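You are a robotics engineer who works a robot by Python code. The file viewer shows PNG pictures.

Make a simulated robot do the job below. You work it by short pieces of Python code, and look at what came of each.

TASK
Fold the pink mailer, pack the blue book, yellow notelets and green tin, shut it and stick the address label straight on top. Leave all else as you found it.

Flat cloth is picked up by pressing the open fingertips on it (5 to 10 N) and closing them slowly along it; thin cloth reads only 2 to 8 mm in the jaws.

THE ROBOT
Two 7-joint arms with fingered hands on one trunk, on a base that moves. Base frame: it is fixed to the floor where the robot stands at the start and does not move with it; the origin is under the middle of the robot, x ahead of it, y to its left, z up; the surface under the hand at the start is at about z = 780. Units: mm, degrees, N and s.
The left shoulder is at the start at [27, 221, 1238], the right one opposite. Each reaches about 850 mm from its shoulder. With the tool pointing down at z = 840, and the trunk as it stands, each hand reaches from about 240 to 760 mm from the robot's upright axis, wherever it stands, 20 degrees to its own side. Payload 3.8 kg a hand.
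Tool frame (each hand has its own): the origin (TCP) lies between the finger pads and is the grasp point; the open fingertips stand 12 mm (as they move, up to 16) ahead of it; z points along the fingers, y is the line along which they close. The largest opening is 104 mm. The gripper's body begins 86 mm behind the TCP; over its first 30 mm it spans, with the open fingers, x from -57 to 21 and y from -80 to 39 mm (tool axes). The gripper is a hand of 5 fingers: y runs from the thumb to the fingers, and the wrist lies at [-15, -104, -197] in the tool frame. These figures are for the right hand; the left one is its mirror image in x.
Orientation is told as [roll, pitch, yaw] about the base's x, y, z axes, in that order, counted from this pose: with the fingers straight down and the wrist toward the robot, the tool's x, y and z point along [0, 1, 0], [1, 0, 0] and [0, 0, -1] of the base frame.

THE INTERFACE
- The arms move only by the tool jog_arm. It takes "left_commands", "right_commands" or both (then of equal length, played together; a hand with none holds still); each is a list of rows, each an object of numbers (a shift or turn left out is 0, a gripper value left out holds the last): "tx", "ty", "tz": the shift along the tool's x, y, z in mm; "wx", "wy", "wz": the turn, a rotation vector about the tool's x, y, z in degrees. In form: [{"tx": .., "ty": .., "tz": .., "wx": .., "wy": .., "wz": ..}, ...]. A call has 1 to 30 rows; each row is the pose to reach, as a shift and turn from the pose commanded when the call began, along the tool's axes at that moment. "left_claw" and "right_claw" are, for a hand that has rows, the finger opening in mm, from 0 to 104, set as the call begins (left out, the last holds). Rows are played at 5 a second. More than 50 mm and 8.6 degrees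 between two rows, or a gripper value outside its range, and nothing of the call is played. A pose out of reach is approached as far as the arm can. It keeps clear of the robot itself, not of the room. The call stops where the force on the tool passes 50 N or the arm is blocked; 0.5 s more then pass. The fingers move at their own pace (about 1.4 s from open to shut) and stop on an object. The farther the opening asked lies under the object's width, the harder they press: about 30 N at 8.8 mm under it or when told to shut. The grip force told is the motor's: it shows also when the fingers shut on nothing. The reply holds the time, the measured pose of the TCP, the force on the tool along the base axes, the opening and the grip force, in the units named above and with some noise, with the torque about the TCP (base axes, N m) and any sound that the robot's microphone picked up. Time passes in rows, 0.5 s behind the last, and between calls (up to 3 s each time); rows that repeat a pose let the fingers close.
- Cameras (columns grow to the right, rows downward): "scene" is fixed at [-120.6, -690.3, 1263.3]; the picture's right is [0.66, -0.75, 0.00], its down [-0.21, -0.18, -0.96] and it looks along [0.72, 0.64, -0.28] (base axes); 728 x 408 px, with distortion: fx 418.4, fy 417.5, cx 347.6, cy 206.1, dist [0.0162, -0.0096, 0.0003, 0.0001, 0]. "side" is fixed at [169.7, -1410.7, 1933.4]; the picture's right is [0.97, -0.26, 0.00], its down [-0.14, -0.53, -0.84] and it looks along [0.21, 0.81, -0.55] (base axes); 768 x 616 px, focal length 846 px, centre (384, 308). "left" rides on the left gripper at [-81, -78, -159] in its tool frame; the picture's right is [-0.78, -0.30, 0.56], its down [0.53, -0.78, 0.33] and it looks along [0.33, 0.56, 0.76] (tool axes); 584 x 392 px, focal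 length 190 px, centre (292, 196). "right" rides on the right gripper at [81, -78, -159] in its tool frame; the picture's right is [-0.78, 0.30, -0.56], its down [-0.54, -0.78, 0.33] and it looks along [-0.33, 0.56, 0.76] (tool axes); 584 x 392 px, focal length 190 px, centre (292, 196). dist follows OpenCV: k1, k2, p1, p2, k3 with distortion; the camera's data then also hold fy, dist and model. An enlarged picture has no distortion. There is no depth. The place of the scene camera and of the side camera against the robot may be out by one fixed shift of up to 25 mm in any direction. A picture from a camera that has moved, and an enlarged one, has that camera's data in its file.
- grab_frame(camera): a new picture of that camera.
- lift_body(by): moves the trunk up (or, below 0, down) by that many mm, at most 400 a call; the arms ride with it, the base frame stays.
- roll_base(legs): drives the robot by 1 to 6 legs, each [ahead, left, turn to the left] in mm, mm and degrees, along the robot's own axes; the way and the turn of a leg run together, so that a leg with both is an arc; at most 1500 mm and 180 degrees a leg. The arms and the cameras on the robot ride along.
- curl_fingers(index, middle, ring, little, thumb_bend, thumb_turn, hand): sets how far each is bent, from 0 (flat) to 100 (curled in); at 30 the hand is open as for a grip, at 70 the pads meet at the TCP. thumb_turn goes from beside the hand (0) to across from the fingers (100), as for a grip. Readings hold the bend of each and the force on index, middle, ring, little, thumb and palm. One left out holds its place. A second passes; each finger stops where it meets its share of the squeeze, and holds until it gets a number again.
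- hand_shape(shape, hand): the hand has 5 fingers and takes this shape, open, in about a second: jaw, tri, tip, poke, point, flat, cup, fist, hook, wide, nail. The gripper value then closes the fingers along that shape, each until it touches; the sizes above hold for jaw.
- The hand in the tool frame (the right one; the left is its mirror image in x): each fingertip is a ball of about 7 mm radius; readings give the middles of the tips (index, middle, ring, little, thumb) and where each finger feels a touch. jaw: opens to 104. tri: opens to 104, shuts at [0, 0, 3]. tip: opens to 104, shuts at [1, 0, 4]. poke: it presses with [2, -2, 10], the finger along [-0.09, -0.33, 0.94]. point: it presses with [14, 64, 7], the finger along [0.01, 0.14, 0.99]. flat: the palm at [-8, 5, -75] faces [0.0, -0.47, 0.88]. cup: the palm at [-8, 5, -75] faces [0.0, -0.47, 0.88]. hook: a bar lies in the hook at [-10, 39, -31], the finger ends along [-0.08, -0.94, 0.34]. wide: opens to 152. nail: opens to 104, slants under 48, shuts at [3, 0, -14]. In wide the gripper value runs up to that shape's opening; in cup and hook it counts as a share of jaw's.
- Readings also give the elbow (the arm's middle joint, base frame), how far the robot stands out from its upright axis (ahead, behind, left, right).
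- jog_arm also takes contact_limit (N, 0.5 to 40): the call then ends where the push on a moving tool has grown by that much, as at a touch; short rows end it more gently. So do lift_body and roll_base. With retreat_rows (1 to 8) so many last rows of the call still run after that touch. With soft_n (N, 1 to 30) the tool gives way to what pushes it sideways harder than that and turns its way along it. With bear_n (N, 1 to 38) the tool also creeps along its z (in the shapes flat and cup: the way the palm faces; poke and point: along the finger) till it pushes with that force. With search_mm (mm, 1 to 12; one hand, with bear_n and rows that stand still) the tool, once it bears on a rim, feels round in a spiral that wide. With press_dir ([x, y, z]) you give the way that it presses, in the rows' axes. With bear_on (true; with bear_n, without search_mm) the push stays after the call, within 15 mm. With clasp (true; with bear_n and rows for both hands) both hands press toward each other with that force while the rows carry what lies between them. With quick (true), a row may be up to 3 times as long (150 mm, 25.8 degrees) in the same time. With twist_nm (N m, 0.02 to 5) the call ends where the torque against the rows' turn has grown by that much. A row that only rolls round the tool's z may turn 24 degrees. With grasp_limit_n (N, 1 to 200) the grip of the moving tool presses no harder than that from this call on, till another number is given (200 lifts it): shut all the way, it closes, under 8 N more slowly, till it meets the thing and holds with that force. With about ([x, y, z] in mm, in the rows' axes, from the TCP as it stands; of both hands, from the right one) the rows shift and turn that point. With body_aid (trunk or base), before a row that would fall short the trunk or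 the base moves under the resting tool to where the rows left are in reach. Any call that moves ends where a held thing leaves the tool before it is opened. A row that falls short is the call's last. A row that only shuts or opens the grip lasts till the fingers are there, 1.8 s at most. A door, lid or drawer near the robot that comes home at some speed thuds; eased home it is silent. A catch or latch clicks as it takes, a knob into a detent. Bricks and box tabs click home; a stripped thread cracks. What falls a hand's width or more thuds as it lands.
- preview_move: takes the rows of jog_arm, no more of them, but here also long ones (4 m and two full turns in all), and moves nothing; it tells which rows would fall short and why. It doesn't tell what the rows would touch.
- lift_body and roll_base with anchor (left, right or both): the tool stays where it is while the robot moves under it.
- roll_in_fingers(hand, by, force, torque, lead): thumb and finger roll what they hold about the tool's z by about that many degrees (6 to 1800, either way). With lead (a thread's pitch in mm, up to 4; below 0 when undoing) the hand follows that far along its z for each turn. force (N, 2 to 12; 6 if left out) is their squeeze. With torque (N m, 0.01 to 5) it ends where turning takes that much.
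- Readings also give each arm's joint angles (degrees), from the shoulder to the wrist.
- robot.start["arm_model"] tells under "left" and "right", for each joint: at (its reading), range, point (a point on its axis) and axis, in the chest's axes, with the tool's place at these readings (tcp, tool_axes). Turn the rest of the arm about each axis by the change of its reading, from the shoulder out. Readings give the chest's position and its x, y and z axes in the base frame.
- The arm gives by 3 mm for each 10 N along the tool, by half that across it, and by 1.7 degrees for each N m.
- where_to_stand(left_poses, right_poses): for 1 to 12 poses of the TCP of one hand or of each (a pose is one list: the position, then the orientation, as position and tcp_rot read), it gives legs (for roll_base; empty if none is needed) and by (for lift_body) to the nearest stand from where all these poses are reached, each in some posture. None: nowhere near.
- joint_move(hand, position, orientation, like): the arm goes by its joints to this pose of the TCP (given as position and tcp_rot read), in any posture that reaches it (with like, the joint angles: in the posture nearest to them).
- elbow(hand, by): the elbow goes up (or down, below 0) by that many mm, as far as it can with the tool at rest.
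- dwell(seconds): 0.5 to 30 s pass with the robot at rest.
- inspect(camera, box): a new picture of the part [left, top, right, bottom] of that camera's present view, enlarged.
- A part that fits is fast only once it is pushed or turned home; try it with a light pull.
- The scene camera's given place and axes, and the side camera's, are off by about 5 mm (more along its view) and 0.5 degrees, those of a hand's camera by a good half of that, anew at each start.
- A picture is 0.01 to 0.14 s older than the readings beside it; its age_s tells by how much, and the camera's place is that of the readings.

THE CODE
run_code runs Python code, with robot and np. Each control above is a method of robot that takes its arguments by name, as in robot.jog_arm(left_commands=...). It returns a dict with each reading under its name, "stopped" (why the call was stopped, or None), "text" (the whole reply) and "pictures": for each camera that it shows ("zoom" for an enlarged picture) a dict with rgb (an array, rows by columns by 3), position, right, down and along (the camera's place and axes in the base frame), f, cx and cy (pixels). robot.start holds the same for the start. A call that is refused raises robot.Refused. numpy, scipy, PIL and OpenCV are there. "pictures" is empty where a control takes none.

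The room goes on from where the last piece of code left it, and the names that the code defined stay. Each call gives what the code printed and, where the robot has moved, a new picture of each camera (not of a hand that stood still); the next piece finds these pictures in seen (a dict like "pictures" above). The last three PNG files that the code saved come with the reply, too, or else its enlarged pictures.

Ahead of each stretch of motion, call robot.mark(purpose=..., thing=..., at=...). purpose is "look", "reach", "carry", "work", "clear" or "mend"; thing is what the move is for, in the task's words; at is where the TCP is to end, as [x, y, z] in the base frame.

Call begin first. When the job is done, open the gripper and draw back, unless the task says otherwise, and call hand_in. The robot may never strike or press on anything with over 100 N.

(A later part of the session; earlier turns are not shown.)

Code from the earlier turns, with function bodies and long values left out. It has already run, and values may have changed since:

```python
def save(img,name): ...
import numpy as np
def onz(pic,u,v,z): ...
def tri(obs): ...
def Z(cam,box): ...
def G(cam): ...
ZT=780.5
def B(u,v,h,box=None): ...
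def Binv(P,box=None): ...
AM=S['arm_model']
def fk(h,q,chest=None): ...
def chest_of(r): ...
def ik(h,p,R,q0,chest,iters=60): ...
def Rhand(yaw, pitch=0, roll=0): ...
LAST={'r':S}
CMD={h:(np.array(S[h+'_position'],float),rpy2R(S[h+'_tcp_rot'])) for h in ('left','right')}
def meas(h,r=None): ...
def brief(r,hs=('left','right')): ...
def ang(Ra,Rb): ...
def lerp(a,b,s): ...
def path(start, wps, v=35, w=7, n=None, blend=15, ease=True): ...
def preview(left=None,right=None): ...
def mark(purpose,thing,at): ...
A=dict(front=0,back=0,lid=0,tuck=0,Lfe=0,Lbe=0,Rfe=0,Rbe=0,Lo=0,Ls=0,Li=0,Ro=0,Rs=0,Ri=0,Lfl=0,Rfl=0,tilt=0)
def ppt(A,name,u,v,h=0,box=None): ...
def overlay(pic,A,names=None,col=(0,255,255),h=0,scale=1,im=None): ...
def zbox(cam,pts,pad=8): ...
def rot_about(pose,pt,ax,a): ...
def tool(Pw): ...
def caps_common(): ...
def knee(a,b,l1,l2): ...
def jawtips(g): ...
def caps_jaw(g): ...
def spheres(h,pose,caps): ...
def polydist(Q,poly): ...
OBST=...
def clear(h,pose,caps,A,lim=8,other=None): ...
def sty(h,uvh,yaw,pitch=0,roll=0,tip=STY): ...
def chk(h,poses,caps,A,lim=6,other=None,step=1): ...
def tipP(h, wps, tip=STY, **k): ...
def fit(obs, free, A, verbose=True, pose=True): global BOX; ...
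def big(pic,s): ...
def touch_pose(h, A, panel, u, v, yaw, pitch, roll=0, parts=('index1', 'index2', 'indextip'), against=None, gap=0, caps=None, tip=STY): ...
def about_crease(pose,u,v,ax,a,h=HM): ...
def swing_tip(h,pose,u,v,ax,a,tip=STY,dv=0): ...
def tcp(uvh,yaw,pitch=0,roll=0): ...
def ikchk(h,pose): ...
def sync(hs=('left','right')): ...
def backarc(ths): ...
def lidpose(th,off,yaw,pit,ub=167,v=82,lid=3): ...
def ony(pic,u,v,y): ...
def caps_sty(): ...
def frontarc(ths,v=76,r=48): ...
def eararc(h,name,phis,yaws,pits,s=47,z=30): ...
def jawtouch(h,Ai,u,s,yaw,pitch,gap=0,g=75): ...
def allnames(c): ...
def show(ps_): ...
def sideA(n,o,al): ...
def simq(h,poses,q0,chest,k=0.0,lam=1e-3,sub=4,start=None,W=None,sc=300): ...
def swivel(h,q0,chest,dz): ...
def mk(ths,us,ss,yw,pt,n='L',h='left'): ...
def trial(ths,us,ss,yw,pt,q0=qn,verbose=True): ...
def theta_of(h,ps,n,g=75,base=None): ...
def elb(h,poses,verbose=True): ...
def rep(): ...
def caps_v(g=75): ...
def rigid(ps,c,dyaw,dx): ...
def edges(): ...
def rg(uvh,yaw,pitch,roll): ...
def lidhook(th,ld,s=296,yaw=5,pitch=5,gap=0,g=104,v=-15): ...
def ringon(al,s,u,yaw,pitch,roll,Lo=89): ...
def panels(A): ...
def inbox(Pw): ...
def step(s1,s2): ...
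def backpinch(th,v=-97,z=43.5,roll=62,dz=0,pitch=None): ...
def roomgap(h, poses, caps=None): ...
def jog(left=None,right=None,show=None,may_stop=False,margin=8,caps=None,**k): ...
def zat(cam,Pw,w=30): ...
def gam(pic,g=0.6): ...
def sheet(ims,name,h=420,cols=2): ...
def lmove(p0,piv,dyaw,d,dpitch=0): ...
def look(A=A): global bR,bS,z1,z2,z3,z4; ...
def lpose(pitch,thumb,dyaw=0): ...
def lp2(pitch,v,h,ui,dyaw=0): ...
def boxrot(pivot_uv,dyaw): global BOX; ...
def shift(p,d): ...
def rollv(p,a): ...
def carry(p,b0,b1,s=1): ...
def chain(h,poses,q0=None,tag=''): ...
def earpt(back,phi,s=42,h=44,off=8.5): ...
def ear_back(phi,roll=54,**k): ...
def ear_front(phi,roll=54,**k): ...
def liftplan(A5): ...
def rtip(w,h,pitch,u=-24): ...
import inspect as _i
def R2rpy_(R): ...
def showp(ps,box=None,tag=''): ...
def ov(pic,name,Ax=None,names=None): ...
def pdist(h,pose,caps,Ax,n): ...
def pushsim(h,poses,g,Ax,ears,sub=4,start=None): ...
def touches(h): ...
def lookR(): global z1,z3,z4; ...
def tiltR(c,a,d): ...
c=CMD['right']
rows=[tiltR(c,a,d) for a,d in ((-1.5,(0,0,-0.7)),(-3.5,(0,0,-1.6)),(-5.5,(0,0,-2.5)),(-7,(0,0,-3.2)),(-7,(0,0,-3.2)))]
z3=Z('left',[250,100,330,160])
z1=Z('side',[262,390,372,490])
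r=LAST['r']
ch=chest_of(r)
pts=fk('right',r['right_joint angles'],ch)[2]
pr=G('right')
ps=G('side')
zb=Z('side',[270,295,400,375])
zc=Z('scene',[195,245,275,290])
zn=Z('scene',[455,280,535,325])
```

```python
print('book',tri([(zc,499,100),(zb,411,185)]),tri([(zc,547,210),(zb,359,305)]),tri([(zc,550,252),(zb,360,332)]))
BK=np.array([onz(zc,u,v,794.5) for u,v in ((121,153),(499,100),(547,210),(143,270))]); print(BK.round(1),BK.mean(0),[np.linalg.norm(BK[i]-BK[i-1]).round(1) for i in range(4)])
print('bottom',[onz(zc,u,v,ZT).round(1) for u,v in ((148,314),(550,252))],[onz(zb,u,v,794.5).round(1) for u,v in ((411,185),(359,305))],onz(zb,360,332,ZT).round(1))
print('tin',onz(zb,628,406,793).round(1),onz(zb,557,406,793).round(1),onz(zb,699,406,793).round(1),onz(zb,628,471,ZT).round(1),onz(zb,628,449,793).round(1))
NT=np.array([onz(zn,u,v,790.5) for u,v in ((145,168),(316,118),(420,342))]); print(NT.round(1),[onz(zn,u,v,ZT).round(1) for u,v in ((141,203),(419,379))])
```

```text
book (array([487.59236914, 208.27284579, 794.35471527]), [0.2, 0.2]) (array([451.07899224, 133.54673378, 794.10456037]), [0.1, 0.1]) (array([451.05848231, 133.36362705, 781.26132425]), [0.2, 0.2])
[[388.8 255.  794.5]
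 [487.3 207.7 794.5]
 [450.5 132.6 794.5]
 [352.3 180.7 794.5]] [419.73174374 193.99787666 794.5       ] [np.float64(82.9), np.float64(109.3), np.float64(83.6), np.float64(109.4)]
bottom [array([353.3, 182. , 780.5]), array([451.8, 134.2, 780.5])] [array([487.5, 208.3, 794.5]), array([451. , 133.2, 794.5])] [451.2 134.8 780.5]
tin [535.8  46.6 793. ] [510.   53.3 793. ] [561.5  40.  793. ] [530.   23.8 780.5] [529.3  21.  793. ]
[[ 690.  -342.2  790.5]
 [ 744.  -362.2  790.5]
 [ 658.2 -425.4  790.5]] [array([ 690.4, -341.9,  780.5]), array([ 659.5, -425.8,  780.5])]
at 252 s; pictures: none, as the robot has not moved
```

```python
sync(); r=LAST['r']; ch=chest_of(r); ch130=(ch[0]+np.array([130,0,0.]),ch[1])
BOXa=dict(c=np.array([360.3,-179.5]),yaw=-12.3); BOX=dict(BOXa); BOXb=dict(c=np.array([435.,-145.]),yaw=0.)
cR=CMD['right']; mR=meas('right'); print('cmd-meas',(Binv(cR[0])-Binv(mR[0])).round(1),ang(cR[1],mR[1]))
un=(mR[0]+np.array([0,0,-1.5]),lerp(cR,mR,0.8)[1])
ss=[0.03,0.11,0.23,0.37,0.52,0.67,0.8,0.9,0.97,1.0]
Rm=[lerp(cR,un,0.3),lerp(cR,un,0.75),un,un]+[carry(un,BOXa,BOXb,s) for s in ss]
qR=chain('right',Rm,tag='Rm')
cL=CMD['left']
BOOK=(np.array([419.7,194.,790.5]),Rhand(-116.1))
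hov=(BOOK[0]+np.array([-130,0,75.]),BOOK[1])
Lm=path(cL,[shift(cL,(0,0,88)),(np.array([330,-40,890.]),Rhand(-95)),hov],n=len(Rm),blend=35)
showp(Lm)
for i,(pl_,pr_) in enumerate(zip(Lm,Rm)):
    s=([0]*4+ss)[i]; BOX=dict(c=BOXa['c']+(BOXb['c']-BOXa['c'])*s,yaw=BOXa['yaw']*(1-s))
    c=clear('left',pl_,caps_jaw(48+min(56,15*i)),A,12,('right',pr_,caps_jaw(9)))
    if c: print(i,{k[0]+'|'+k[1]:v for k,v in list(c.items())[:5]})
BOX=dict(BOXa)
qL=chain('left',Lm,tag='Lm'); print(roomgap('left',Lm)); print(roomgap('right',Rm))
ch0=ch; ch=ch130
o=simq('left',[(hov[0]+np.array([130,0,0.]),hov[1]),BOOK],qL,ch130); print('book',o[-1][0].round(),o[-1][1].round(), o[0][1].round())
N,Pt,Rr=spheres('left',BOOK,caps_jaw(104)); print('max y',(Pt[:,1]+Rr).max(),N[(Pt[:,1]+Rr).argmax()],'max x',(Pt[:,0]+Rr).max())
q=qR
for dx in np.linspace(0,130,8)[1:]:
    o=simq('right',[Rm[-1]],q,(ch0[0]+np.array([dx,0,0.]),ch0[1])); q=o[-1][0]
print('right after roll',q.round(),o[-1][1].round()); qR130=q; ch=ch0
```

```text
cmd-meas [ -1.1  -3.9 -13.2] 0.9660231071791047
Rm 14 elbow [ 146. -549. 1172.] [ 187. -470. 1205.] q [  81.   28. -108.   66.  -67.   51.  117.] margin [82. 51. 28. 46. 79. 64. 23.] err 0.0 maxstep 5.0

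   [-17.1  41.1  20.1] [  0.   1. -89.]
   [-17.1  41.1  53.1] [  0.   1. -89.]
   [-21.   49.3  84. ] [  0.   1. -90.]
   [-33.6  75.7  97.4] [ -0.   0. -91.]
   [-47.6 105.3 102.1] [ -0.   0. -93.]
   [-61.1 135.3 104.2] [ -0.   0. -96.]
   [-73.9 165.7 102.4] [  0.   0. -98.]
   [-86.2 196.1  99. ] [   0.    0. -101.]
   [-98.5 226.6  95.6] [   0.    0. -104.]
   [-110.9  257.    92.2] [   0.    0. -107.]
   [-123.2  287.5   88.8] [   0.    0. -110.]
   [-135.6  317.9   85.5] [   0.    0. -113.]
   [-144.2  339.2   83.1] [   0.    0. -115.]
   [-148.5  349.9   81.9] [   0.    0. -116.]
0 {'middletip|base': 8.4, 'indextip|base': 8.7, 'thumbtip|base': 9.2, 'middletip|table': 11.5, 'indextip|table': 11.8}
2 {'thumbtip|Ls': 10.2, 'thumbtip|Li': 11.2}
12 {'wmotor|wallL': 8.6}
13 {'wmotor|wallL': -2.4, 'cam|wallL': 18.2}
Lm 14 elbow [ 20. 136. 999.] [  91.  296. 1063.] q [  25.   49.  -19.   83.   87. -104. -104.] margin [ 91.  37. 108.  48.  77.  11.  68.] err 0.0 maxstep 6.0
{'cab': (325.5, 'ringtip', 0), 'shelf': (141.2, 'wmotor', 3), 'wallL': (3.7, 'elbow', 13), 'wallB': (338.7, 'wmotor', 1), 'disp': (227.0, 'wmotor', 0), 'table': (91.9, 'palm', 0)}
{'cab': (141.4, 'wmotor', 0), 'shelf': (93.8, 'wmotor', 13), 'wallL': (547.4, 'middle1', 13), 'wallB': (270.1, 'wmotor', 13), 'disp': (320.9, 'little1', 13), 'table': (86.2, 'palm', 0)}
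book [  25.   44.  -23.   73.   82.  -98. -112.] [ 155.  278. 1045.] [ 150.  296. 1063.]
max y 347.36937388390885 wmotor max x 560.6145982489231
right after roll [  88.   43. -119.  102.  -86.   39.  142.] [ 282. -540. 1203.]
at 252 s; pictures: scene, side
```

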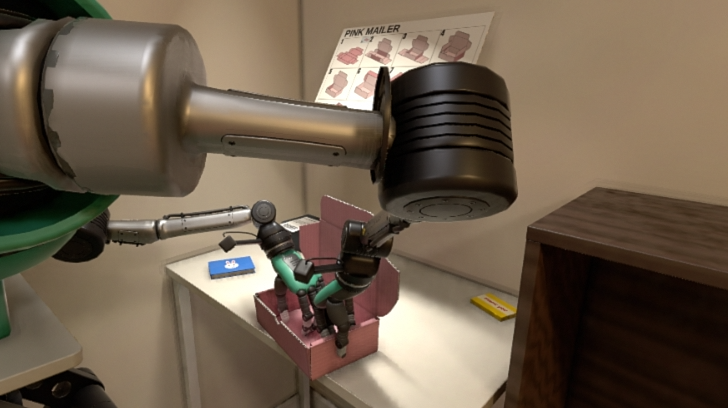

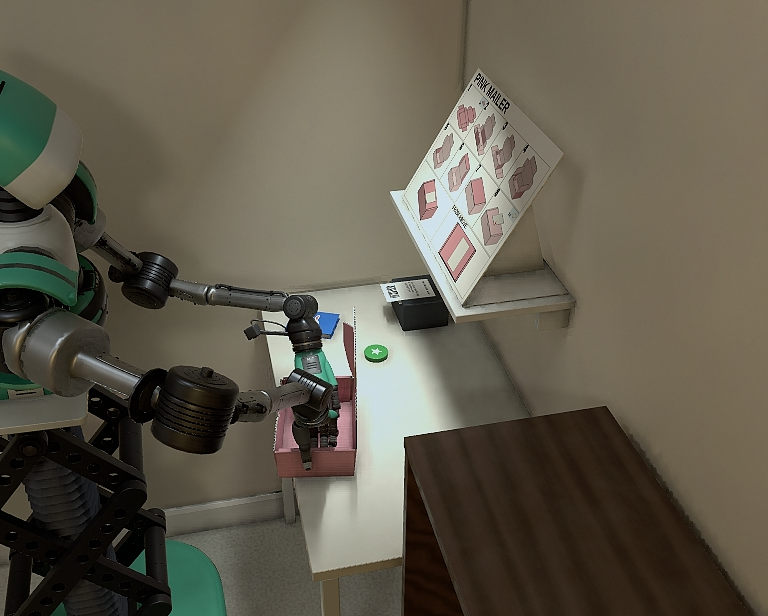

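```python
BOX=dict(BOXb)
def sim2(h,start,wps,q0,chest,tag,**k):
    ps=path(start,wps,**k); o=simq(h,ps,q0,chest,start=start)
    E=np.array([e for _,e in o]); Q=np.array([q for q,_ in o]); lim=np.array(AM[h]['range']); mg=np.minimum(Q-lim[:,0],lim[:,1]-Q).min(0)
    err=max(np.linalg.norm(fk(h,q,chest)[0]-p[0]) for q,p in zip(Q,ps))
    print(tag,len(ps),'elbow',E.min(0).round(),E.max(0).round(),'end',E[-1].round(),'q',Q[-1].round(0),'margin',mg.round(0),'err',round(err,1),'step',np.abs(np.diff(Q,axis=0)).max().round(0))
    return ps,Q[-1]
BOOK=(np.array([419.7,194.,790.5]),Rhand(63.9)); hov=(BOOK[0]+np.array([-130,0,75.]),BOOK[1])
ps,q=sim2('left',cL,[shift(cL,(0,0,88)),(np.array([300,0,890.]),Rhand(-30)),hov],r['left_joint angles'],ch0,'to hover',blend=35,w=8)
h2=(hov[0]+np.array([130,0,0.]),hov[1])
ps,q=sim2('left',h2,[BOOK],q,ch130,'book')
PB=tcp((0,10,11),90)
ps,q2=sim2('left',BOOK,[(BOOK[0]+[0,0,90],BOOK[1]),(np.array([390,30,885.]),Rhand(78)),tcp((-5,10,95),90),PB],q,ch130,'place90',blend=30)
print(clear('left',PB,caps_jaw(95),A,20))
for yw in (-60,-40,0,30,60,90):
    TN=(np.array([535.8,46.6,790.5]),Rhand(yw))
    ps,q3=sim2('left',PB,[tcp((-5,10,95),90),(np.array([400,60,890.]),Rhand((90+yw)/2)),(TN[0]+[0,20,70],TN[1]),TN],q2,ch130,f'tin{yw}',blend=30)
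    print({k:v for k,v in clear('left',TN,caps_jaw(75),A,25).items() if k[1] not in('tin','table')})
```

```text
to hover 23 elbow [-102.  136.  950.] [  88.  222. 1004.] end [-77. 142. 950.] q [  -2.   12.   -1.  121.  -23. -100.   61.] margin [ 58.  35. 108.  13. 105.  15. 111.] err 0.0 step 8.0
book 4 elbow [ 35. 137. 950.] [ 48. 141. 950.] end [ 35. 137. 950.] q [ -6.  11.  -3. 112. -24. -88.  67.] margin [ 60.  34. 144.  24. 140.  18. 105.] err 0.0 step 4.0
place90 16 elbow [ 37. -45. 945.] [154. 140. 994.] end [154. -45. 994.] q [  20.  -23.  -30.   68.  -43. -114.  117.] margin [ 61.   0. 117.  20. 102.   0.  55.] err 45.9 step 9.0
{('cam', 'lid'): -17.3, ('camarm', 'lid'): -10.0, ('cam', 'tuck'): -5.7, ('middletip', 'base'): -0.3, ('thumbtip', 'base'): -0.3, ('indextip', 'base'): 0.0, ('cam', 'Rfl'): 2.2, ('middletip', 'table'): 2.8, ('thumbtip', 'table'): 2.8, ('indextip', 'table'): 3.1, ('camarm', 'tuck'): 3.7, ('ringtip', 'base'): 4.0, ('ringtip', 'table'): 7.1, ('wmotor', 'lid'): 10.0, ('index2', 'base'): 10.2, ('middle2', 'base'): 10.4, ('wmotor', 'tuck'): 10.7, ('wmotor', 'Rfl'): 11.1, ('camarm', 'Rfl'): 11.9, ('index2', 'table'): 13.3, ('middle2', 'table'): 13.5, ('ring2', 'base'): 14.2, ('ring2', 'table'): 17.3, ('thumb1', 'base'): 19.6}
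tin-60 27 elbow [ 21. -45. 944.] [ 172.  223. 1002.] end [171. 196. 995.] q [ 24.  25. -18.  80.  57. -69. -53.] margin [ 57.   0. 115.  10. 105.   0.  57.] err 34.2 step 10.0
{}
tin-40 24 elbow [ 25. -45. 944.] [152. 206. 993.] end [142. 188. 980.] q [ 17.  23. -15.  88.  43. -63. -30.] margin [ 58.   0. 116.  11. 106.   0.  57.] err 34.6 step 10.0
{}
tin0 18 elbow [ 39. -45. 944.] [152. 144. 993.] end [112. 135. 956.] q [ 10.  12. -13.  97.   4. -65.  15.] margin [ 61.   0. 117.  16. 105.   0.  57.] err 35.5 step 11.0
{('little1', 'disp'): 19.1, ('little2', 'disp'): 20.1, ('wrist', 'Lfl'): 22.2, ('littletip', 'disp'): 22.9, ('cam', 'Lfl'): 23.1, ('camarm', 'Lfl'): 24.6}
tin30 16 elbow [ 56. -45. 946.] [152.  86. 994.] end [119.  82. 952.] q [ 11.   1. -13.  94. -23. -74.  44.] margin [ 64.   0. 117.  21. 104.   0.  57.] err 40.4 step 10.0
{('cam', 'lid'): -17.3, ('wrist', 'Lfl'): -9.0, ('cam', 'Lfl'): -6.1, ('camarm', 'lid'): -4.4, ('cam', 'tuck'): -1.7, ('camarm', 'Lfl'): 3.3, ('palm', 'Lfl'): 8.0, ('camarm', 'tuck'): 8.3, ('wmotor', 'Lfl'): 17.5, ('ring1', 'disp'): 18.4, ('ring2', 'disp'): 19.4, ('thumb0', 'Lfl'): 21.9, ('little1', 'disp'): 24.0, ('wmotor', 'lid'): 24.2, ('little2', 'disp'): 25.0}
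tin60 15 elbow [ 70. -45. 953.] [152.  33. 993.] end [149.  30. 966.] q [ 17.  -9. -10.  83. -41. -86.  70.] margin [ 67.   0. 117.  27. 102.   0.  57.] err 41.9 step 9.0
{('wrist', 'Lfl'): -40.0, ('wmotor', 'tuck'): -30.3, ('wmotor', 'lid'): -29.7, ('wmotor', 'Lfl'): -14.0, ('camarm', 'Lfl'): -3.1, ('wrist', 'lid'): -0.3, ('wrist', 'tuck'): 2.0, ('palm', 'Lfl'): 2.3, ('camarm', 'lid'): 3.5, ('camarm', 'tuck'): 18.0}
tin90 15 elbow [ 86. -45. 965.] [195.  -7. 999.] end [195.  -8. 999.] q [ 28. -18.  -1.  67. -53. -97.  94.] margin [ 70.   0. 117.  32. 100.   0.  57.] err 44.5 step 10.0
{('wmotor', 'tuck'): -35.9, ('wmotor', 'lid'): -33.3, ('wrist', 'lid'): -31.7, ('wrist', 'tuck'): -31.7, ('wrist', 'Lfl'): -31.1, ('wmotor', 'Lfl'): -13.7, ('palm', 'Lfl'): -4.2}
at 252 s; pictures: none, as the robot has not moved
```

```python
DR=np.array([130,-25,0.]); ch130=(ch0[0]+DR,ch0[1])
BOOK=(np.array([419.7,194.,790.5]),Rhand(-116.1)); hov=(np.array([275,95,868.]),Rhand(-103))
ps,q=sim2('left',cL,[shift(cL,(0,0,88)),(np.array([320,-30,885.]),Rhand(-94)),hov],r['left_joint angles'],ch0,'to hover',blend=35,w=8)
h2=(hov[0]+DR,hov[1]); print(clear('left',h2,caps_jaw(104),A,25))
ps,q=sim2('left',h2,[(BOOK[0]+[0,0,40],BOOK[1]),BOOK],q,ch130,'book',blend=20)
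PB=tcp((2,22,10),-90)
ps,q2=sim2('left',BOOK,[(BOOK[0]+[0,-10,40],BOOK[1]),(np.array([410,50,880.]),Rhand(-100)),tcp((-4,22,92),-90),PB],q,ch130,'place',blend=30)
chk('left',ps,caps_jaw(83),A,lim=14)
print(clear('left',PB,caps_jaw(98),A,20))
q=qR
for s in np.linspace(0,1,8)[1:]:
    o=simq('right',[Rm[-1]],q,(ch0[0]+DR*s,ch0[1])); q=o[-1][0]
print('right after roll',q.round(),o[-1][1].round()); qR130=q
NO=(np.array([701.1,-393.8,790.]),Rhand(-20.3))
up=(Rm[-1][0]+[0,0,75],Rhand(85,5))
wp=[up,(np.array([450,-375,900.]),Rhand(45)),(np.array([600,-400,880.]),Rhand(0)),(NO[0]+[0,0,45],NO[1]),NO]
ps,q=sim2('right',Rm[-1],wp,qR130,ch130,'notes',blend=35,w=7.5)
chk('right',ps,caps_jaw(78),A,lim=14)
o=simq('right',ps,qR130,ch130,start=Rm[-1]); print([e.round().tolist() for _,e in o][::2])
```

```text
to hover 11 elbow [ -3. 136. 999.] [  90.  283. 1037.] end [  -3.  283. 1037.] q [ 17.  45. -17. 101.  84. -93. -80.] margin [ 83.  37. 108.  43.  80.  22.  92.] err 0.0 step 5.0
{}
book 7 elbow [ 128.  257. 1040.] [ 157.  268. 1057.] end [ 157.  257. 1050.] q [  26.   45.  -22.   69.   82.  -99. -116.] margin [ 83.  68. 125.  46.  78.  13.  56.] err 0.0 step 7.0
place 14 elbow [133. 151. 986.] [ 178.  266. 1055.] end [170. 151. 986.] q [ 24.  22. -36.  91.  61. -75. -59.] margin [ 84.  45. 111.  39.  78.  14.  59.] err 0.0 step 9.0
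0 {'middletip|book': 0.6, 'thumbtip|book': 0.6, 'indextip|book': 0.9, 'wmotor|wallL': 1.7, 'ringtip|book': 4.9, 'middle2|book': 11.1}
11 {'wmotor|tuck': 12.7}
12 {'wmotor|Lfl': 1.0, 'thumbtip|base': 10.5, 'middletip|base': 10.5, 'indextip|base': 10.8, 'wmotor|lid': 11.0, 'wrist|Lfl': 11.8}
13 {'wmotor|Lfl': -10.3, 'middletip|base': -1.3, 'thumbtip|base': -1.3, 'indextip|base': -1.0, 'middletip|table': 1.8, 'thumbtip|table': 1.8}
{('wmotor', 'Lfl'): -10.3, ('middletip', 'base'): -1.3, ('thumbtip', 'base'): -1.3, ('indextip', 'base'): -1.0, ('middletip', 'table'): 1.8, ('thumbtip', 'table'): 1.8, ('indextip', 'table'): 2.1, ('ringtip', 'base'): 3.0, ('ringtip', 'table'): 6.1, ('wmotor', 'lid'): 7.7, ('wrist', 'Lfl'): 8.1, ('index2', 'base'): 9.1, ('middle2', 'base'): 9.4, ('wmotor', 'tuck'): 11.7, ('index2', 'table'): 12.2, ('middle2', 'table'): 12.5, ('thumbtip', 'Li'): 13.0, ('ring2', 'base'): 13.2, ('palm', 'lid'): 14.6, ('ring2', 'table'): 16.3, ('little1', 'lid'): 17.0, ('wrist', 'lid'): 17.1, ('thumbtip', 'Lbe'): 17.1, ('thumb1', 'Li'): 17.3, ('thumbtip', 'Lfe'): 18.1, ('thumbtip', 'Lo'): 18.5, ('thumb1', 'base'): 18.6, ('little2', 'back'): 19.0, ('littletip', 'back'): 19.1, ('little1', 'back'): 19.2, ('little2', 'lid'): 19.9}
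right after roll [  88.   39. -119.  101.  -87.   38.  146.] [ 295. -548. 1203.]
notes 19 elbow [ 133. -655.  969.] [ 288. -370. 1232.] end [ 246. -370. 1016.] q [  38.   -3.    4.   57. -164.   50.  172.] margin [73. 20. 28. 26.  0. 36.  0.] err 102.7 step 45.0
4 {'little1|Rfl': 6.1, 'little2|Rfl': 7.1, 'littletip|Rfl': 10.2}
5 {'ring1|Rfl': 10.4, 'ring2|Rfl': 11.4}
6 {'wmotor|cab': 11.7}
7 {'wmotor|cab': 1.3}
8 {'wmotor|cab': -3.2}
9 {'wmotor|cab': -1.6}
10 {'wmotor|cab': 3.4}
11 {'wmotor|cab': 10.6}
12 {'wmotor|cab': 19.9}
17 {'middletip|notes': -1.2, 'thumbtip|notes': -1.2, 'indextip|notes': -0.5, 'ringtip|notes': 3.1, 'middle2|notes': 9.1, 'index2|notes': 9.6}
18 {'thumbtip|notes': -8.3, 'middletip|notes': -7.0, 'ringtip|notes': -7.0, 'indextip|notes': -4.7, 'middle2|notes': -2.9, 'middletip|table': -1.8}
[[288.0, -559.0, 1209.0], [251.0, -602.0, 1228.0], [211.0, -632.0, 1232.0], [175.0, -652.0, 1229.0], [161.0, -652.0, 1182.0], [133.0, -503.0, 982.0], [167.0, -425.0, 970.0], [205.0, -396.0, 987.0], [241.0, -373.0, 1013.0], [246.0, -370.0, 1016.0]]
at 252 s; pictures: none, as the robot has not moved
```

```python
BOX=dict(BOXb)
FREE=(np.array([385,-300,905.]),Rhand(75,-5))
ps,qF=sim2('right',Rm[-1],[(Rm[-1][0]+[0,0,62],Rhand(88,6)),FREE],qR,ch0,'free',blend=25,w=7.5)
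chk('right',ps,caps_jaw(50),A,lim=10)
RDY=(np.array([440,-385,890.]),Rhand(-15,-5))
def armgap(h,q,chest,g=78):
    p,R,pts,_=fk(h,q,chest); N,Pt,Rr=spheres(h,(p,R),caps_jaw(g)); e=pts[3]; w=pts[5]; S=np.linspace(0,1,10)[:,None]
    Pt=np.vstack([Pt,e+(w-e)*S]); Rr=np.concatenate([Rr,[75,65,50,45,40,36,36,36,36,36]]); N=np.concatenate([N,['elbow']+['forearm']*9]); out={}
    for n in ('cab','shelf','table','disp','wallB'):
        lo,hi=map(np.array,OBST[n]); d=np.linalg.norm(np.maximum(0,np.maximum(lo-Pt,Pt-hi)),axis=1)-Rr; out[n]=(round(d.min()),str(N[d.argmin()]))
    Q=Binv(Pt); m=(999,'')
    for n,(T,poly) in panels(A).items():
        L=(Q-T[:3,3])@T[:3,:3]; d=np.hypot(polydist(L[:,:2],poly),np.maximum(0,np.abs(L[:,2]+1.5)-1.5))-Rr
        if d.min()<m[0]: m=(round(d.min()),str(N[d.argmin()])+'|'+n)
    out['box']=m; return p,out
for seed in ([30,10,-10,85,20,-60,-10],[30,25,-30,85,50,-60,-30]):
    qT,e1_,e2_,pts=ik('right',RDY[0],RDY[1],seed,ch0); print('target',qT.round(),round(e1_,1),pts[3].round())
    for s in np.linspace(0,1,9):
        p,o=armgap('right',qF+(qT-qF)*s,ch0); print('  ',round(s,2),p.round(),{k:v for k,v in o.items() if v[0]<110})
```

```text
free 6 elbow [ 105. -587. 1178.] [ 185. -480. 1201.] end [ 105. -587. 1201.] q [  83.   57. -101.   93.  -59.   42.  121.] margin [86. 53. 40. 51. 98. 63. 51.] err 0.0 step 8.0
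target [ 16.  17. -10. 105.   0. -77.  28.] 0.0 [  16. -439.  971.]
   0.0 [ 385. -300.  905.] {'cab': (49, 'wmotor'), 'table': (109, 'thumbtip'), 'box': (50, 'middletip|Rs')}
   0.12 [ 427. -205.  956.] {'cab': (101, 'wmotor'), 'box': (32, 'littletip|tuck')}
   0.25 [ 464. -146. 1020.] {'shelf': (80, 'littletip'), 'box': (19, 'ringtip|tuck')}
   0.38 [ 502. -132. 1077.] {'shelf': (41, 'ringtip'), 'box': (9, 'thumbtip|tuck')}
   0.5 [ 536. -160. 1106.] {'shelf': (8, 'ringtip'), 'box': (22, 'thumbtip|tuck')}
   0.62 [ 557. -217. 1096.] {'shelf': (-8, 'ring2'), 'box': (22, 'thumbtip|tuck')}
   0.75 [ 553. -284. 1046.] {'shelf': (1, 'middle2'), 'box': (37, 'thumb1|tuck')}
   0.88 [ 514. -343.  971.] {'shelf': (80, 'index1'), 'box': (46, 'thumbtip|Rfl')}
   1.0 [ 440. -385.  890.] {'cab': (77, 'little1'), 'table': (94, 'thumbtip'), 'box': (89, 'index1|Rfl')}
target [ 19.  26. -17. 105.   6. -76.  37.] 0.0 [  22. -481.  990.]
   0.0 [ 385. -300.  905.] {'cab': (49, 'wmotor'), 'table': (109, 'thumbtip'), 'box': (50, 'middletip|Rs')}
   0.12 [ 426. -216.  951.] {'cab': (90, 'wmotor'), 'box': (31, 'littletip|tuck')}
   0.25 [ 464. -167. 1006.] {'shelf': (84, 'little2'), 'box': (5, 'ringtip|tuck')}
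   0.38 [ 502. -158. 1053.] {'shelf': (37, 'littletip'), 'box': (12, 'thumbtip|tuck')}
   0.5 [ 534. -185. 1075.] {'shelf': (5, 'ringtip'), 'box': (-5, 'thumbtip|tuck')}
   0.62 [ 552. -236. 1064.] {'shelf': (-7, 'ring2'), 'box': (8, 'thumb1|tuck')}
   0.75 [ 545. -295. 1020.] {'shelf': (18, 'middle1'), 'box': (22, 'thumbtip|Rfl')}
   0.88 [ 508. -347.  956.] {'shelf': (94, 'index1'), 'box': (53, 'thumbtip|Rfl')}
   1.0 [ 440. -385.  890.] {'cab': (77, 'little1'), 'table': (94, 'thumbtip'), 'box': (89, 'index1|Rfl')}
at 252 s; pictures: none, as the robot has not moved
```

```python
import itertools
S0=(Rm[-1][0]+[0,0,62],Rhand(88,6)); ps0,qS=sim2('right',Rm[-1],[S0],qR,ch0,'up')
res_=[]
for (yw,pt,ro),pos in itertools.product([(70,-15,0),(60,-20,0),(60,-25,0),(50,-25,0),(50,-30,0),(40,-25,0),(40,-35,0),(60,-35,0),(70,-30,0),(50,-20,0),(30,-30,0)],[(400,-300,905),(380,-330,880)]):
    W1=(np.array(pos,float),Rhand(yw,pt,ro)); 
    ps=path(S0,[W1,RDY],w=6,blend=20); o=simq('right',ps,qS,ch0,start=S0,sub=2); Q=np.array([q for q,_ in o])
    err=max(np.linalg.norm(fk('right',q,ch0)[0]-p[0]) for q,p in zip(Q,ps))
    print((yw,pt,ro),pos,len(ps),Q[-1].round(),'minq6',np.abs(Q[:,5]).min().round(),'step',np.abs(np.diff(Q,axis=0)).max().round(),'err',round(err),o[-1][1].round())
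```

```text
up 4 elbow [ 175. -505. 1176.] [ 185. -477. 1193.] end [ 175. -505. 1193.] q [  84.   36. -103.   74.  -63.   53.  117.] margin [86. 53. 40. 65. 97. 62. 55.] err 0.0 step 3.0
(70, -15, 0) (400, -300, 905) 21 [  12.   -6.    6.  111. -164.   74.  172.] minq6 13.0 step 40.0 err 101 [  -1. -334.  955.]
(70, -15, 0) (380, -330, 880) 21 [  12.   -6.    6.  111. -164.   74.  172.] minq6 12.0 step 41.0 err 101 [  -1. -334.  955.]
(60, -20, 0) (400, -300, 905) 21 [  12.   -6.    6.  111. -164.   74.  172.] minq6 3.0 step 44.0 err 101 [  -1. -334.  955.]
(60, -20, 0) (380, -330, 880) 21 [ 114.   42. -145.  105.   39.  -46.  109.] minq6 6.0 step 26.0 err 88 [ 146. -542. 1296.]
(60, -25, 0) (400, -300, 905) 21 [ 115.   42. -146.  105.   39.  -45.  110.] minq6 5.0 step 27.0 err 57 [ 147. -540. 1300.]
(60, -25, 0) (380, -330, 880) 21 [ 114.   42. -146.  105.   39.  -46.  110.] minq6 2.0 step 25.0 err 44 [ 147. -541. 1299.]
(50, -25, 0) (400, -300, 905) 21 [ 115.   41. -147.  105.   39.  -45.  111.] minq6 5.0 step 25.0 err 35 [ 147. -539. 1300.]
(50, -25, 0) (380, -330, 880) 21 [ 115.   42. -146.  105.   39.  -45.  110.] minq6 2.0 step 24.0 err 19 [ 147. -540. 1299.]
(50, -30, 0) (400, -300, 905) 22 [ 115.   41. -147.  105.   39.  -45.  111.] minq6 3.0 step 17.0 err 5 [ 148. -538. 1301.]
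(50, -30, 0) (380, -330, 880) 22 [ 102.   51. -129.  105.   36.  -52.   98.] minq6 2.0 step 18.0 err 0 [ 127. -571. 1252.]
(40, -25, 0) (400, -300, 905) 21 [  12.   -6.    6.  111. -164.   74.  172.] minq6 8.0 step 43.0 err 101 [  -1. -334.  955.]
(40, -25, 0) (380, -330, 880) 21 [ 115.   41. -146.  105.   39.  -45.  110.] minq6 2.0 step 21.0 err 15 [ 147. -539. 1300.]
(40, -35, 0) (400, -300, 905) 22 [  93.   54. -117.  105.   35.  -56.   93.] minq6 0.0 step 13.0 err 0 [ 116. -581. 1226.]
(40, -35, 0) (380, -330, 880) 22 [ 64.  57. -81. 105.  29. -64.  78.] minq6 1.0 step 13.0 err 0 [  86. -589. 1153.]
(60, -35, 0) (400, -300, 905) 23 [ 108.   47. -137.  105.   38.  -49.  103.] minq6 3.0 step 17.0 err 0 [ 136. -559. 1274.]
(60, -35, 0) (380, -330, 880) 23 [  94.   54. -119.  105.   35.  -55.   93.] minq6 1.0 step 13.0 err 0 [ 117. -580. 1228.]
(70, -30, 0) (400, -300, 905) 23 [ 115.   42. -146.  105.   39.  -45.  110.] minq6 4.0 step 22.0 err 43 [ 147. -539. 1300.]
(70, -30, 0) (380, -330, 880) 23 [ 115.   42. -146.  105.   39.  -46.  110.] minq6 1.0 step 21.0 err 30 [ 147. -540. 1299.]
(50, -20, 0) (400, -300, 905) 20 [  12.   -6.    6.  111. -164.   74.  172.] minq6 6.0 step 44.0 err 101 [  -1. -334.  955.]
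(50, -20, 0) (380, -330, 880) 20 [ 114.   42. -146.  105.   39.  -46.  110.] minq6 4.0 step 28.0 err 61 [ 146. -542. 1298.]
(30, -30, 0) (400, -300, 905) 21 [  12.   -6.    6.  111. -164.   74.  172.] minq6 9.0 step 38.0 err 101 [  -1. -334.  955.]
(30, -30, 0) (380, -330, 880) 21 [  12.   -6.    6.  111. -164.   74.  172.] minq6 3.0 step 42.0 err 101 [  -1. -334.  955.]
at 252 s; pictures: none, as the robot has not moved
```

```python
W1=(np.array([385,-330,885.]),Rhand(42,-42))
J2,q=sim2('right',Rm[-1],[S0,W1,RDY],qR,ch0,'J2',blend=22,w=7)
chk('right',J2,caps_jaw(50),A,lim=12); qRDY=q
RD2=(RDY[0]+DR,RDY[1]); print(armgap('right',q,ch130))
NO=(np.array([701.1,-393.8,791.3]),Rhand(-20.3))
J3R,q=sim2('right',RD2,[(NO[0]+[-10,0,42],NO[1]),NO],q,ch130,'notes',blend=22)
print(armgap('right',q,ch130))
PN=tcp((2,-5,25.5),0)
J5R,q=sim2('right',NO,[(NO[0]+[0,0,50],NO[1]),(np.array([560,-395,885.]),Rhand(-12)),(np.array([420,-345,890.]),Rhand(-3)),tcp((-6,-25,100),0),tcp((0,-5,75),0),PN],q,ch130,'carry notes',blend=25)
chk('right',J5R,caps_jaw(58),A,lim=14); print(armgap('right',q,ch130)); print(clear('right',PN,caps_jaw(72),A,15))
for uu,vv,ro in ((-14,-5,0),(-14,-5,4),(-14,-5,-4)):
    PB=tcp((uu,vv,11.5),-90,0,ro); print(ro,{k:v for k,v in clear('left',PB,caps_jaw(98),A,14).items() if k[1] not in('base','table')})
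```

```text
J2 22 elbow [ -30. -619. 1092.] [ 184. -481. 1189.] end [  62. -573. 1092.] q [ 41.  52. -53. 105.  22. -69.  65.] margin [78. 53. 41. 31. 98. 46. 54.] err 0.0 step 15.0
(array([ 570., -410.,  890.]), {'cab': (52, 'little1'), 'shelf': (81, 'cam'), 'table': (94, 'thumbtip'), 'disp': (453, 'cam'), 'wallB': (157, 'middle1'), 'box': (58, 'cam|tuck')})
notes 7 elbow [ 202. -588. 1077.] [ 292. -452. 1087.] end [ 292. -452. 1081.] q [ 56.  18. -57.  43.  23. -51.  53.] margin [109.  41.  90.  41. 140.  46. 108.] err 0.0 step 14.0
(array([ 701.09999939, -393.8       ,  791.30000024]), {'cab': (60, 'forearm'), 'shelf': (86, 'forearm'), 'table': (-1, 'thumbtip'), 'disp': (398, 'cam'), 'wallB': (25, 'middle1'), 'box': (63, 'wmotor|Rfl')})
carry notes 19 elbow [ 148. -629. 1010.] [ 291. -461. 1107.] end [ 216. -473. 1010.] q [ 37.  23. -73. 105.   3. -82.  74.] margin [ 98.  43.  74.  12. 136.  24.  98.] err 0.0 step 14.0
0 {'thumbtip|notes': 4.7, 'middletip|notes': 4.7, 'indextip|notes': 5.0, 'ringtip|notes': 9.0}
16 {'middle1|lid': 10.4, 'middle2|lid': 11.4, 'ring1|lid': 13.9}
17 {'middle1|lid': 9.1, 'middle2|lid': 10.1, 'ring1|lid': 12.6, 'middle1|back': 13.3, 'ring2|lid': 13.6, 'middle2|back': 13.8}
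18 {'middle1|back': 8.6, 'middle1|lid': 8.6, 'middle2|back': 9.6, 'middle2|lid': 9.6, 'ring1|lid': 12.1, 'ring1|back': 12.6}
(array([ 437. , -150. ,  809.1]), {'cab': (145, 'elbow'), 'shelf': (218, 'wrist'), 'table': (17, 'thumbtip'), 'disp': (271, 'index1'), 'wallB': (282, 'middle1'), 'box': (5, 'middle1|back')})
{('middle1', 'lid'): 5.9, ('middle1', 'back'): 6.2, ('middle2', 'lid'): 6.9, ('middle2', 'back'): 7.2, ('ring1', 'lid'): 10.1, ('ring2', 'lid'): 11.1, ('ring1', 'back'): 11.2, ('ring2', 'back'): 12.0, ('index1', 'lid'): 14.0, ('thumbtip', 'base'): 14.2, ('middletip', 'base'): 14.2, ('index1', 'back'): 14.2, ('indextip', 'base'): 14.5}
0 {('wmotor', 'Lfl'): -6.7, ('wmotor', 'lid'): -3.2, ('wmotor', 'tuck'): -1.7}
4 {('wmotor', 'Lfl'): 5.9, ('wmotor', 'lid'): 9.7, ('wmotor', 'tuck'): 10.1}
-4 {('wmotor', 'Lfl'): -18.9, ('wmotor', 'lid'): -14.8, ('wmotor', 'tuck'): -11.6}
at 252 s; pictures: none, as the robot has not moved
```

```python
BOX=dict(BOXa)
hov=(np.array([275,85,868.]),Rhand(-103,0,2))
Lm=path(cL,[shift(cL,(0,0,88)),(np.array([320,-30,885.]),Rhand(-94)),hov],n=len(Rm),blend=35)
for i,(pl_,pr_) in enumerate(zip(Lm,Rm)):
    s=([0]*4+ss)[i]; BOX=dict(c=BOXa['c']+(BOXb['c']-BOXa['c'])*s,yaw=BOXa['yaw']*(1-s))
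    c=clear('left',pl_,caps_jaw(48),A,12,('right',pr_,caps_jaw(9)))
    if c: print(i,{k[0]+'|'+k[1]:v for k,v in list(c.items())[:5]})
BOX=dict(BOXa); ch=ch0
print(roomgap('left',Lm))
pv=preview(left=Lm,right=Rm); assert 'every row is in reach' in pv['text']
mark('carry','pink mailer',Rm[-1][0])
r=jog(left=Lm,right=Rm,may_stop=True,caps=caps_jaw(48)); BOX=dict(BOXb); brief(r)
z1=Z('side',[280,300,440,480]); z2=Z('scene',[250,180,450,390])
save(overlay(z1,A),'z1.png'); save(overlay(z2,A),'z2.png')
```

```text
0 {'middletip|base': 4.3, 'indextip|base': 4.6, 'thumbtip|base': 5.1, 'middletip|table': 7.4, 'indextip|table': 7.7}
{'cab': (325.5, 'ringtip', 0), 'shelf': (142.0, 'wmotor', 3), 'wallL': (18.0, 'elbow', 13), 'wallB': (338.7, 'wmotor', 1), 'disp': (224.8, 'wmotor', 0), 'table': (87.8, 'palm', 0)}
preview: every row is in reach
left fingertips at the last pose, as now bent (base frame): [[262.0, 56.0, 864.0], [279.0, 52.0, 864.0], [295.0, 48.0, 869.0], [309.0, 43.0, 881.0], [281.0, 116.0, 865.0]]
right fingertips at the last pose, as now bent (base frame): [[415.0, -242.0, 810.0], [431.0, -241.0, 811.0], [448.0, -241.0, 813.0], [462.0, -238.0, 824.0], [420.0, -259.0, 814.0]]
t 255.2 stopped: None
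  left p [273.8, 85.9, 867.7] uvh [-141.1  240.9   84.1] rot [2.1, -0.2, -103.0] F [-0.6, -0.5, 0.8] gap 47.1 grip 0.1 ff [0.1, 0.0, 0.0, 0.1, 0.0, 0.0] q [14, 45, -16, 104, 83, -90, -79]
  right p [420.2, -247.6, 817.5] uvh [ 73.  -53.8  33.9] rot [-0.2, 12.8, 89.8] F [-2.8, -1.9, 8.2] gap 7.9 grip 27.5 ff [15.8, 6.0, 1.6, 0.0, 24.9, 0.0] q [82, 29, -107, 68, -68, 51, 118]
  | left joints allow a turn about the tool's z of: [130.0, -160.0]
  | right joints allow a turn about the tool's z of: [30.0, -40.0]
  | stops so far: 2
t 255.2 stopped: None
  left p [273.8, 85.9, 867.7] uvh [-161.2  230.9   84.1] rot [2.1, -0.2, -103.0] F [-0.6, -0.5, 0.8] gap 47.1 grip 0.1 ff [0.1, 0.0, 0.0, 0.1, 0.0, 0.0] q [14, 45, -16, 104, 83, -90, -79]
  right p [420.2, -247.6, 817.5] uvh [ -14.8 -102.6   33.9] rot [-0.2, 12.8, 89.8] F [-2.8, -1.9, 8.2] gap 7.9 grip 27.5 ff [15.8, 6.0, 1.6, 0.0, 24.9, 0.0] q [82, 29, -107, 68, -68, 51, 118]
  | left joints allow a turn about the tool's z of: [130.0, -160.0]
  | right joints allow a turn about the tool's z of: [30.0, -40.0]
  | stops so far: 2
at 255 s; pictures: scene, right, left, side, z1.png, z2.png
```

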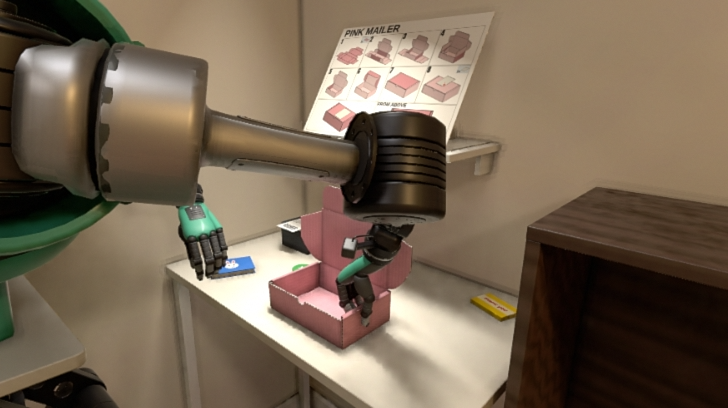

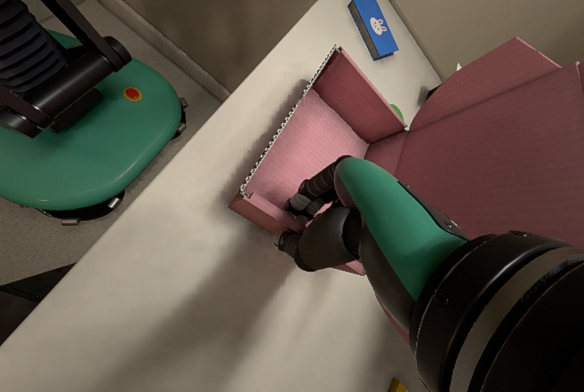

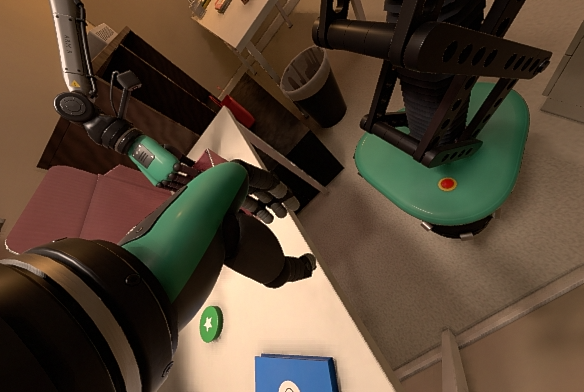

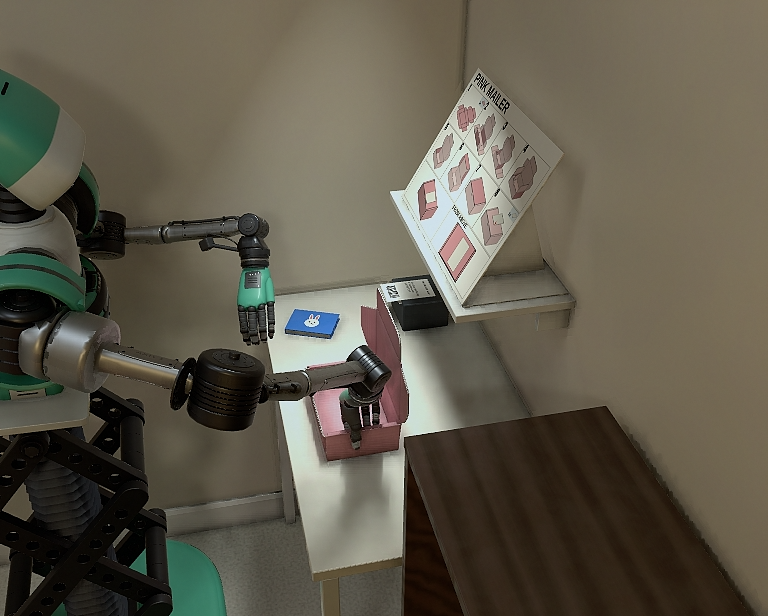

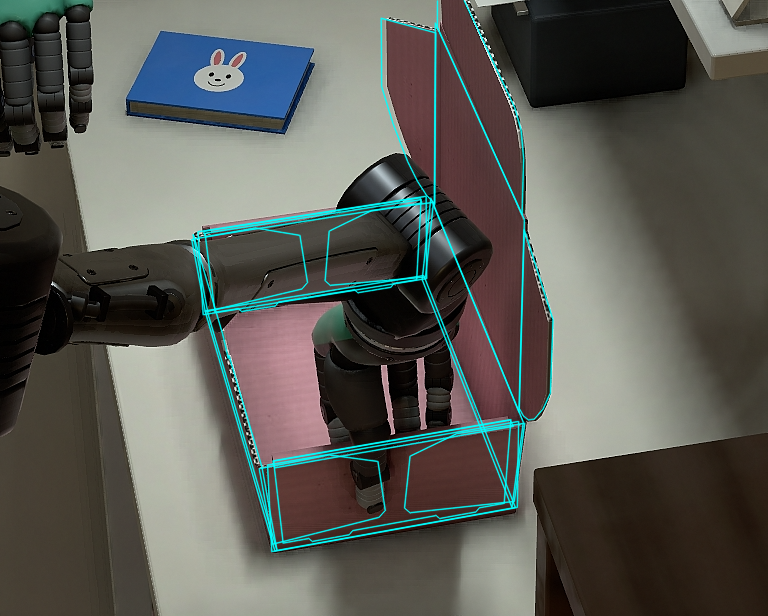

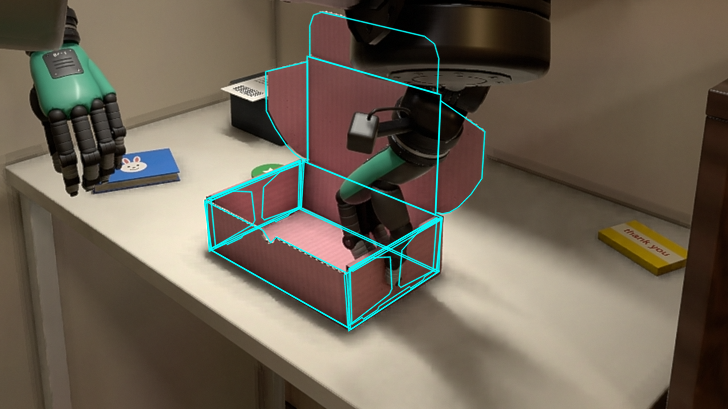

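```python
sync(); cR=CMD['right']; mR=meas('right')
S0=(mR[0]+[0,2,64],Rhand(88,6))
first=(mR[0]+[0,0,-1],cR[1])
J2=[first]+path(first,[S0,W1,RDY],blend=22,w=7)
chk('right',J2,caps_jaw(74),A,lim=10); chain('right',J2); print(roomgap('right',J2,caps_jaw(74)))
pv=preview(right=J2); assert 'every row is in reach' in pv['text']
mark('clear','pink mailer',J2[-1][0])
r=jog(right=J2,right_claw=74,may_stop=True,caps=caps_jaw(74)); brief(r); print(r['right_elbow'],r['left_elbow'])
z1=Z('side',[290,300,440,480]); z2=Z('scene',[250,180,450,390])
save(z1['rgb'],'z1.png'); save(z2['rgb'],'z2.png')
```

```text
23 elbow [ -30. -619. 1093.] [ 187. -471. 1191.] q [ 42.  52. -54. 105.  23. -69.  65.] margin [78. 51. 40. 31. 96. 46. 53.] err 0.0 maxstep 15.0
{'cab': (48.3, 'wmotor', 7), 'shelf': (75.1, 'wmotor', 2), 'wallL': (549.5, 'middle1', 0), 'wallB': (270.2, 'wmotor', 0), 'disp': (322.5, 'little1', 0), 'table': (97.6, 'palm', 0)}
preview: every row is in reach
right fingertips at the last pose, as now bent (base frame): [[451.0, -383.0, 889.0], [447.0, -398.0, 889.0], [442.0, -414.0, 892.0], [436.0, -427.0, 903.0], [431.0, -382.0, 887.0]]
t 260.4 stopped: None
  right p [440.5, -384.2, 890.2] uvh [   5.5 -239.2  106.6] rot [0.0, -4.9, -15.1] F [-0.3, 1.2, 0.4] gap 74.3 grip 0.1 ff [0.1, 0.0, 0.0, 0.0, 0.0, 0.0] q [40, 51, -51, 106, 22, -70, 64]
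  | right joints allow a turn about the tool's z of: [70.0, -200.0]
  | stops so far: 2
t 260.4 stopped: None
  left p [274.1, 85.9, 867.7] uvh [-160.9  230.9   84.1] rot [1.9, 0.0, -103.0] F [-0.2, 0.3, 0.4] gap 47.1 grip 0.0 ff [0.0, 0.1, 0.0, 0.0, 0.0, 0.1] q [14, 45, -16, 104, 83, -91, -79]
  right p [440.5, -384.2, 890.2] uvh [   5.5 -239.2  106.6] rot [0.0, -4.9, -15.1] F [-0.3, 1.2, 0.4] gap 74.3 grip 0.1 ff [0.1, 0.0, 0.0, 0.0, 0.0, 0.0] q [40, 51, -51, 106, 22, -70, 64]
  | right joints allow a turn about the tool's z of: [70.0, -200.0]
  | stops so far: 2
[61.3, -575.0, 1083.0] [-6.1, 282.8, 1031.6]
at 260 s; pictures: scene, right, side, z1.png, z2.png
```

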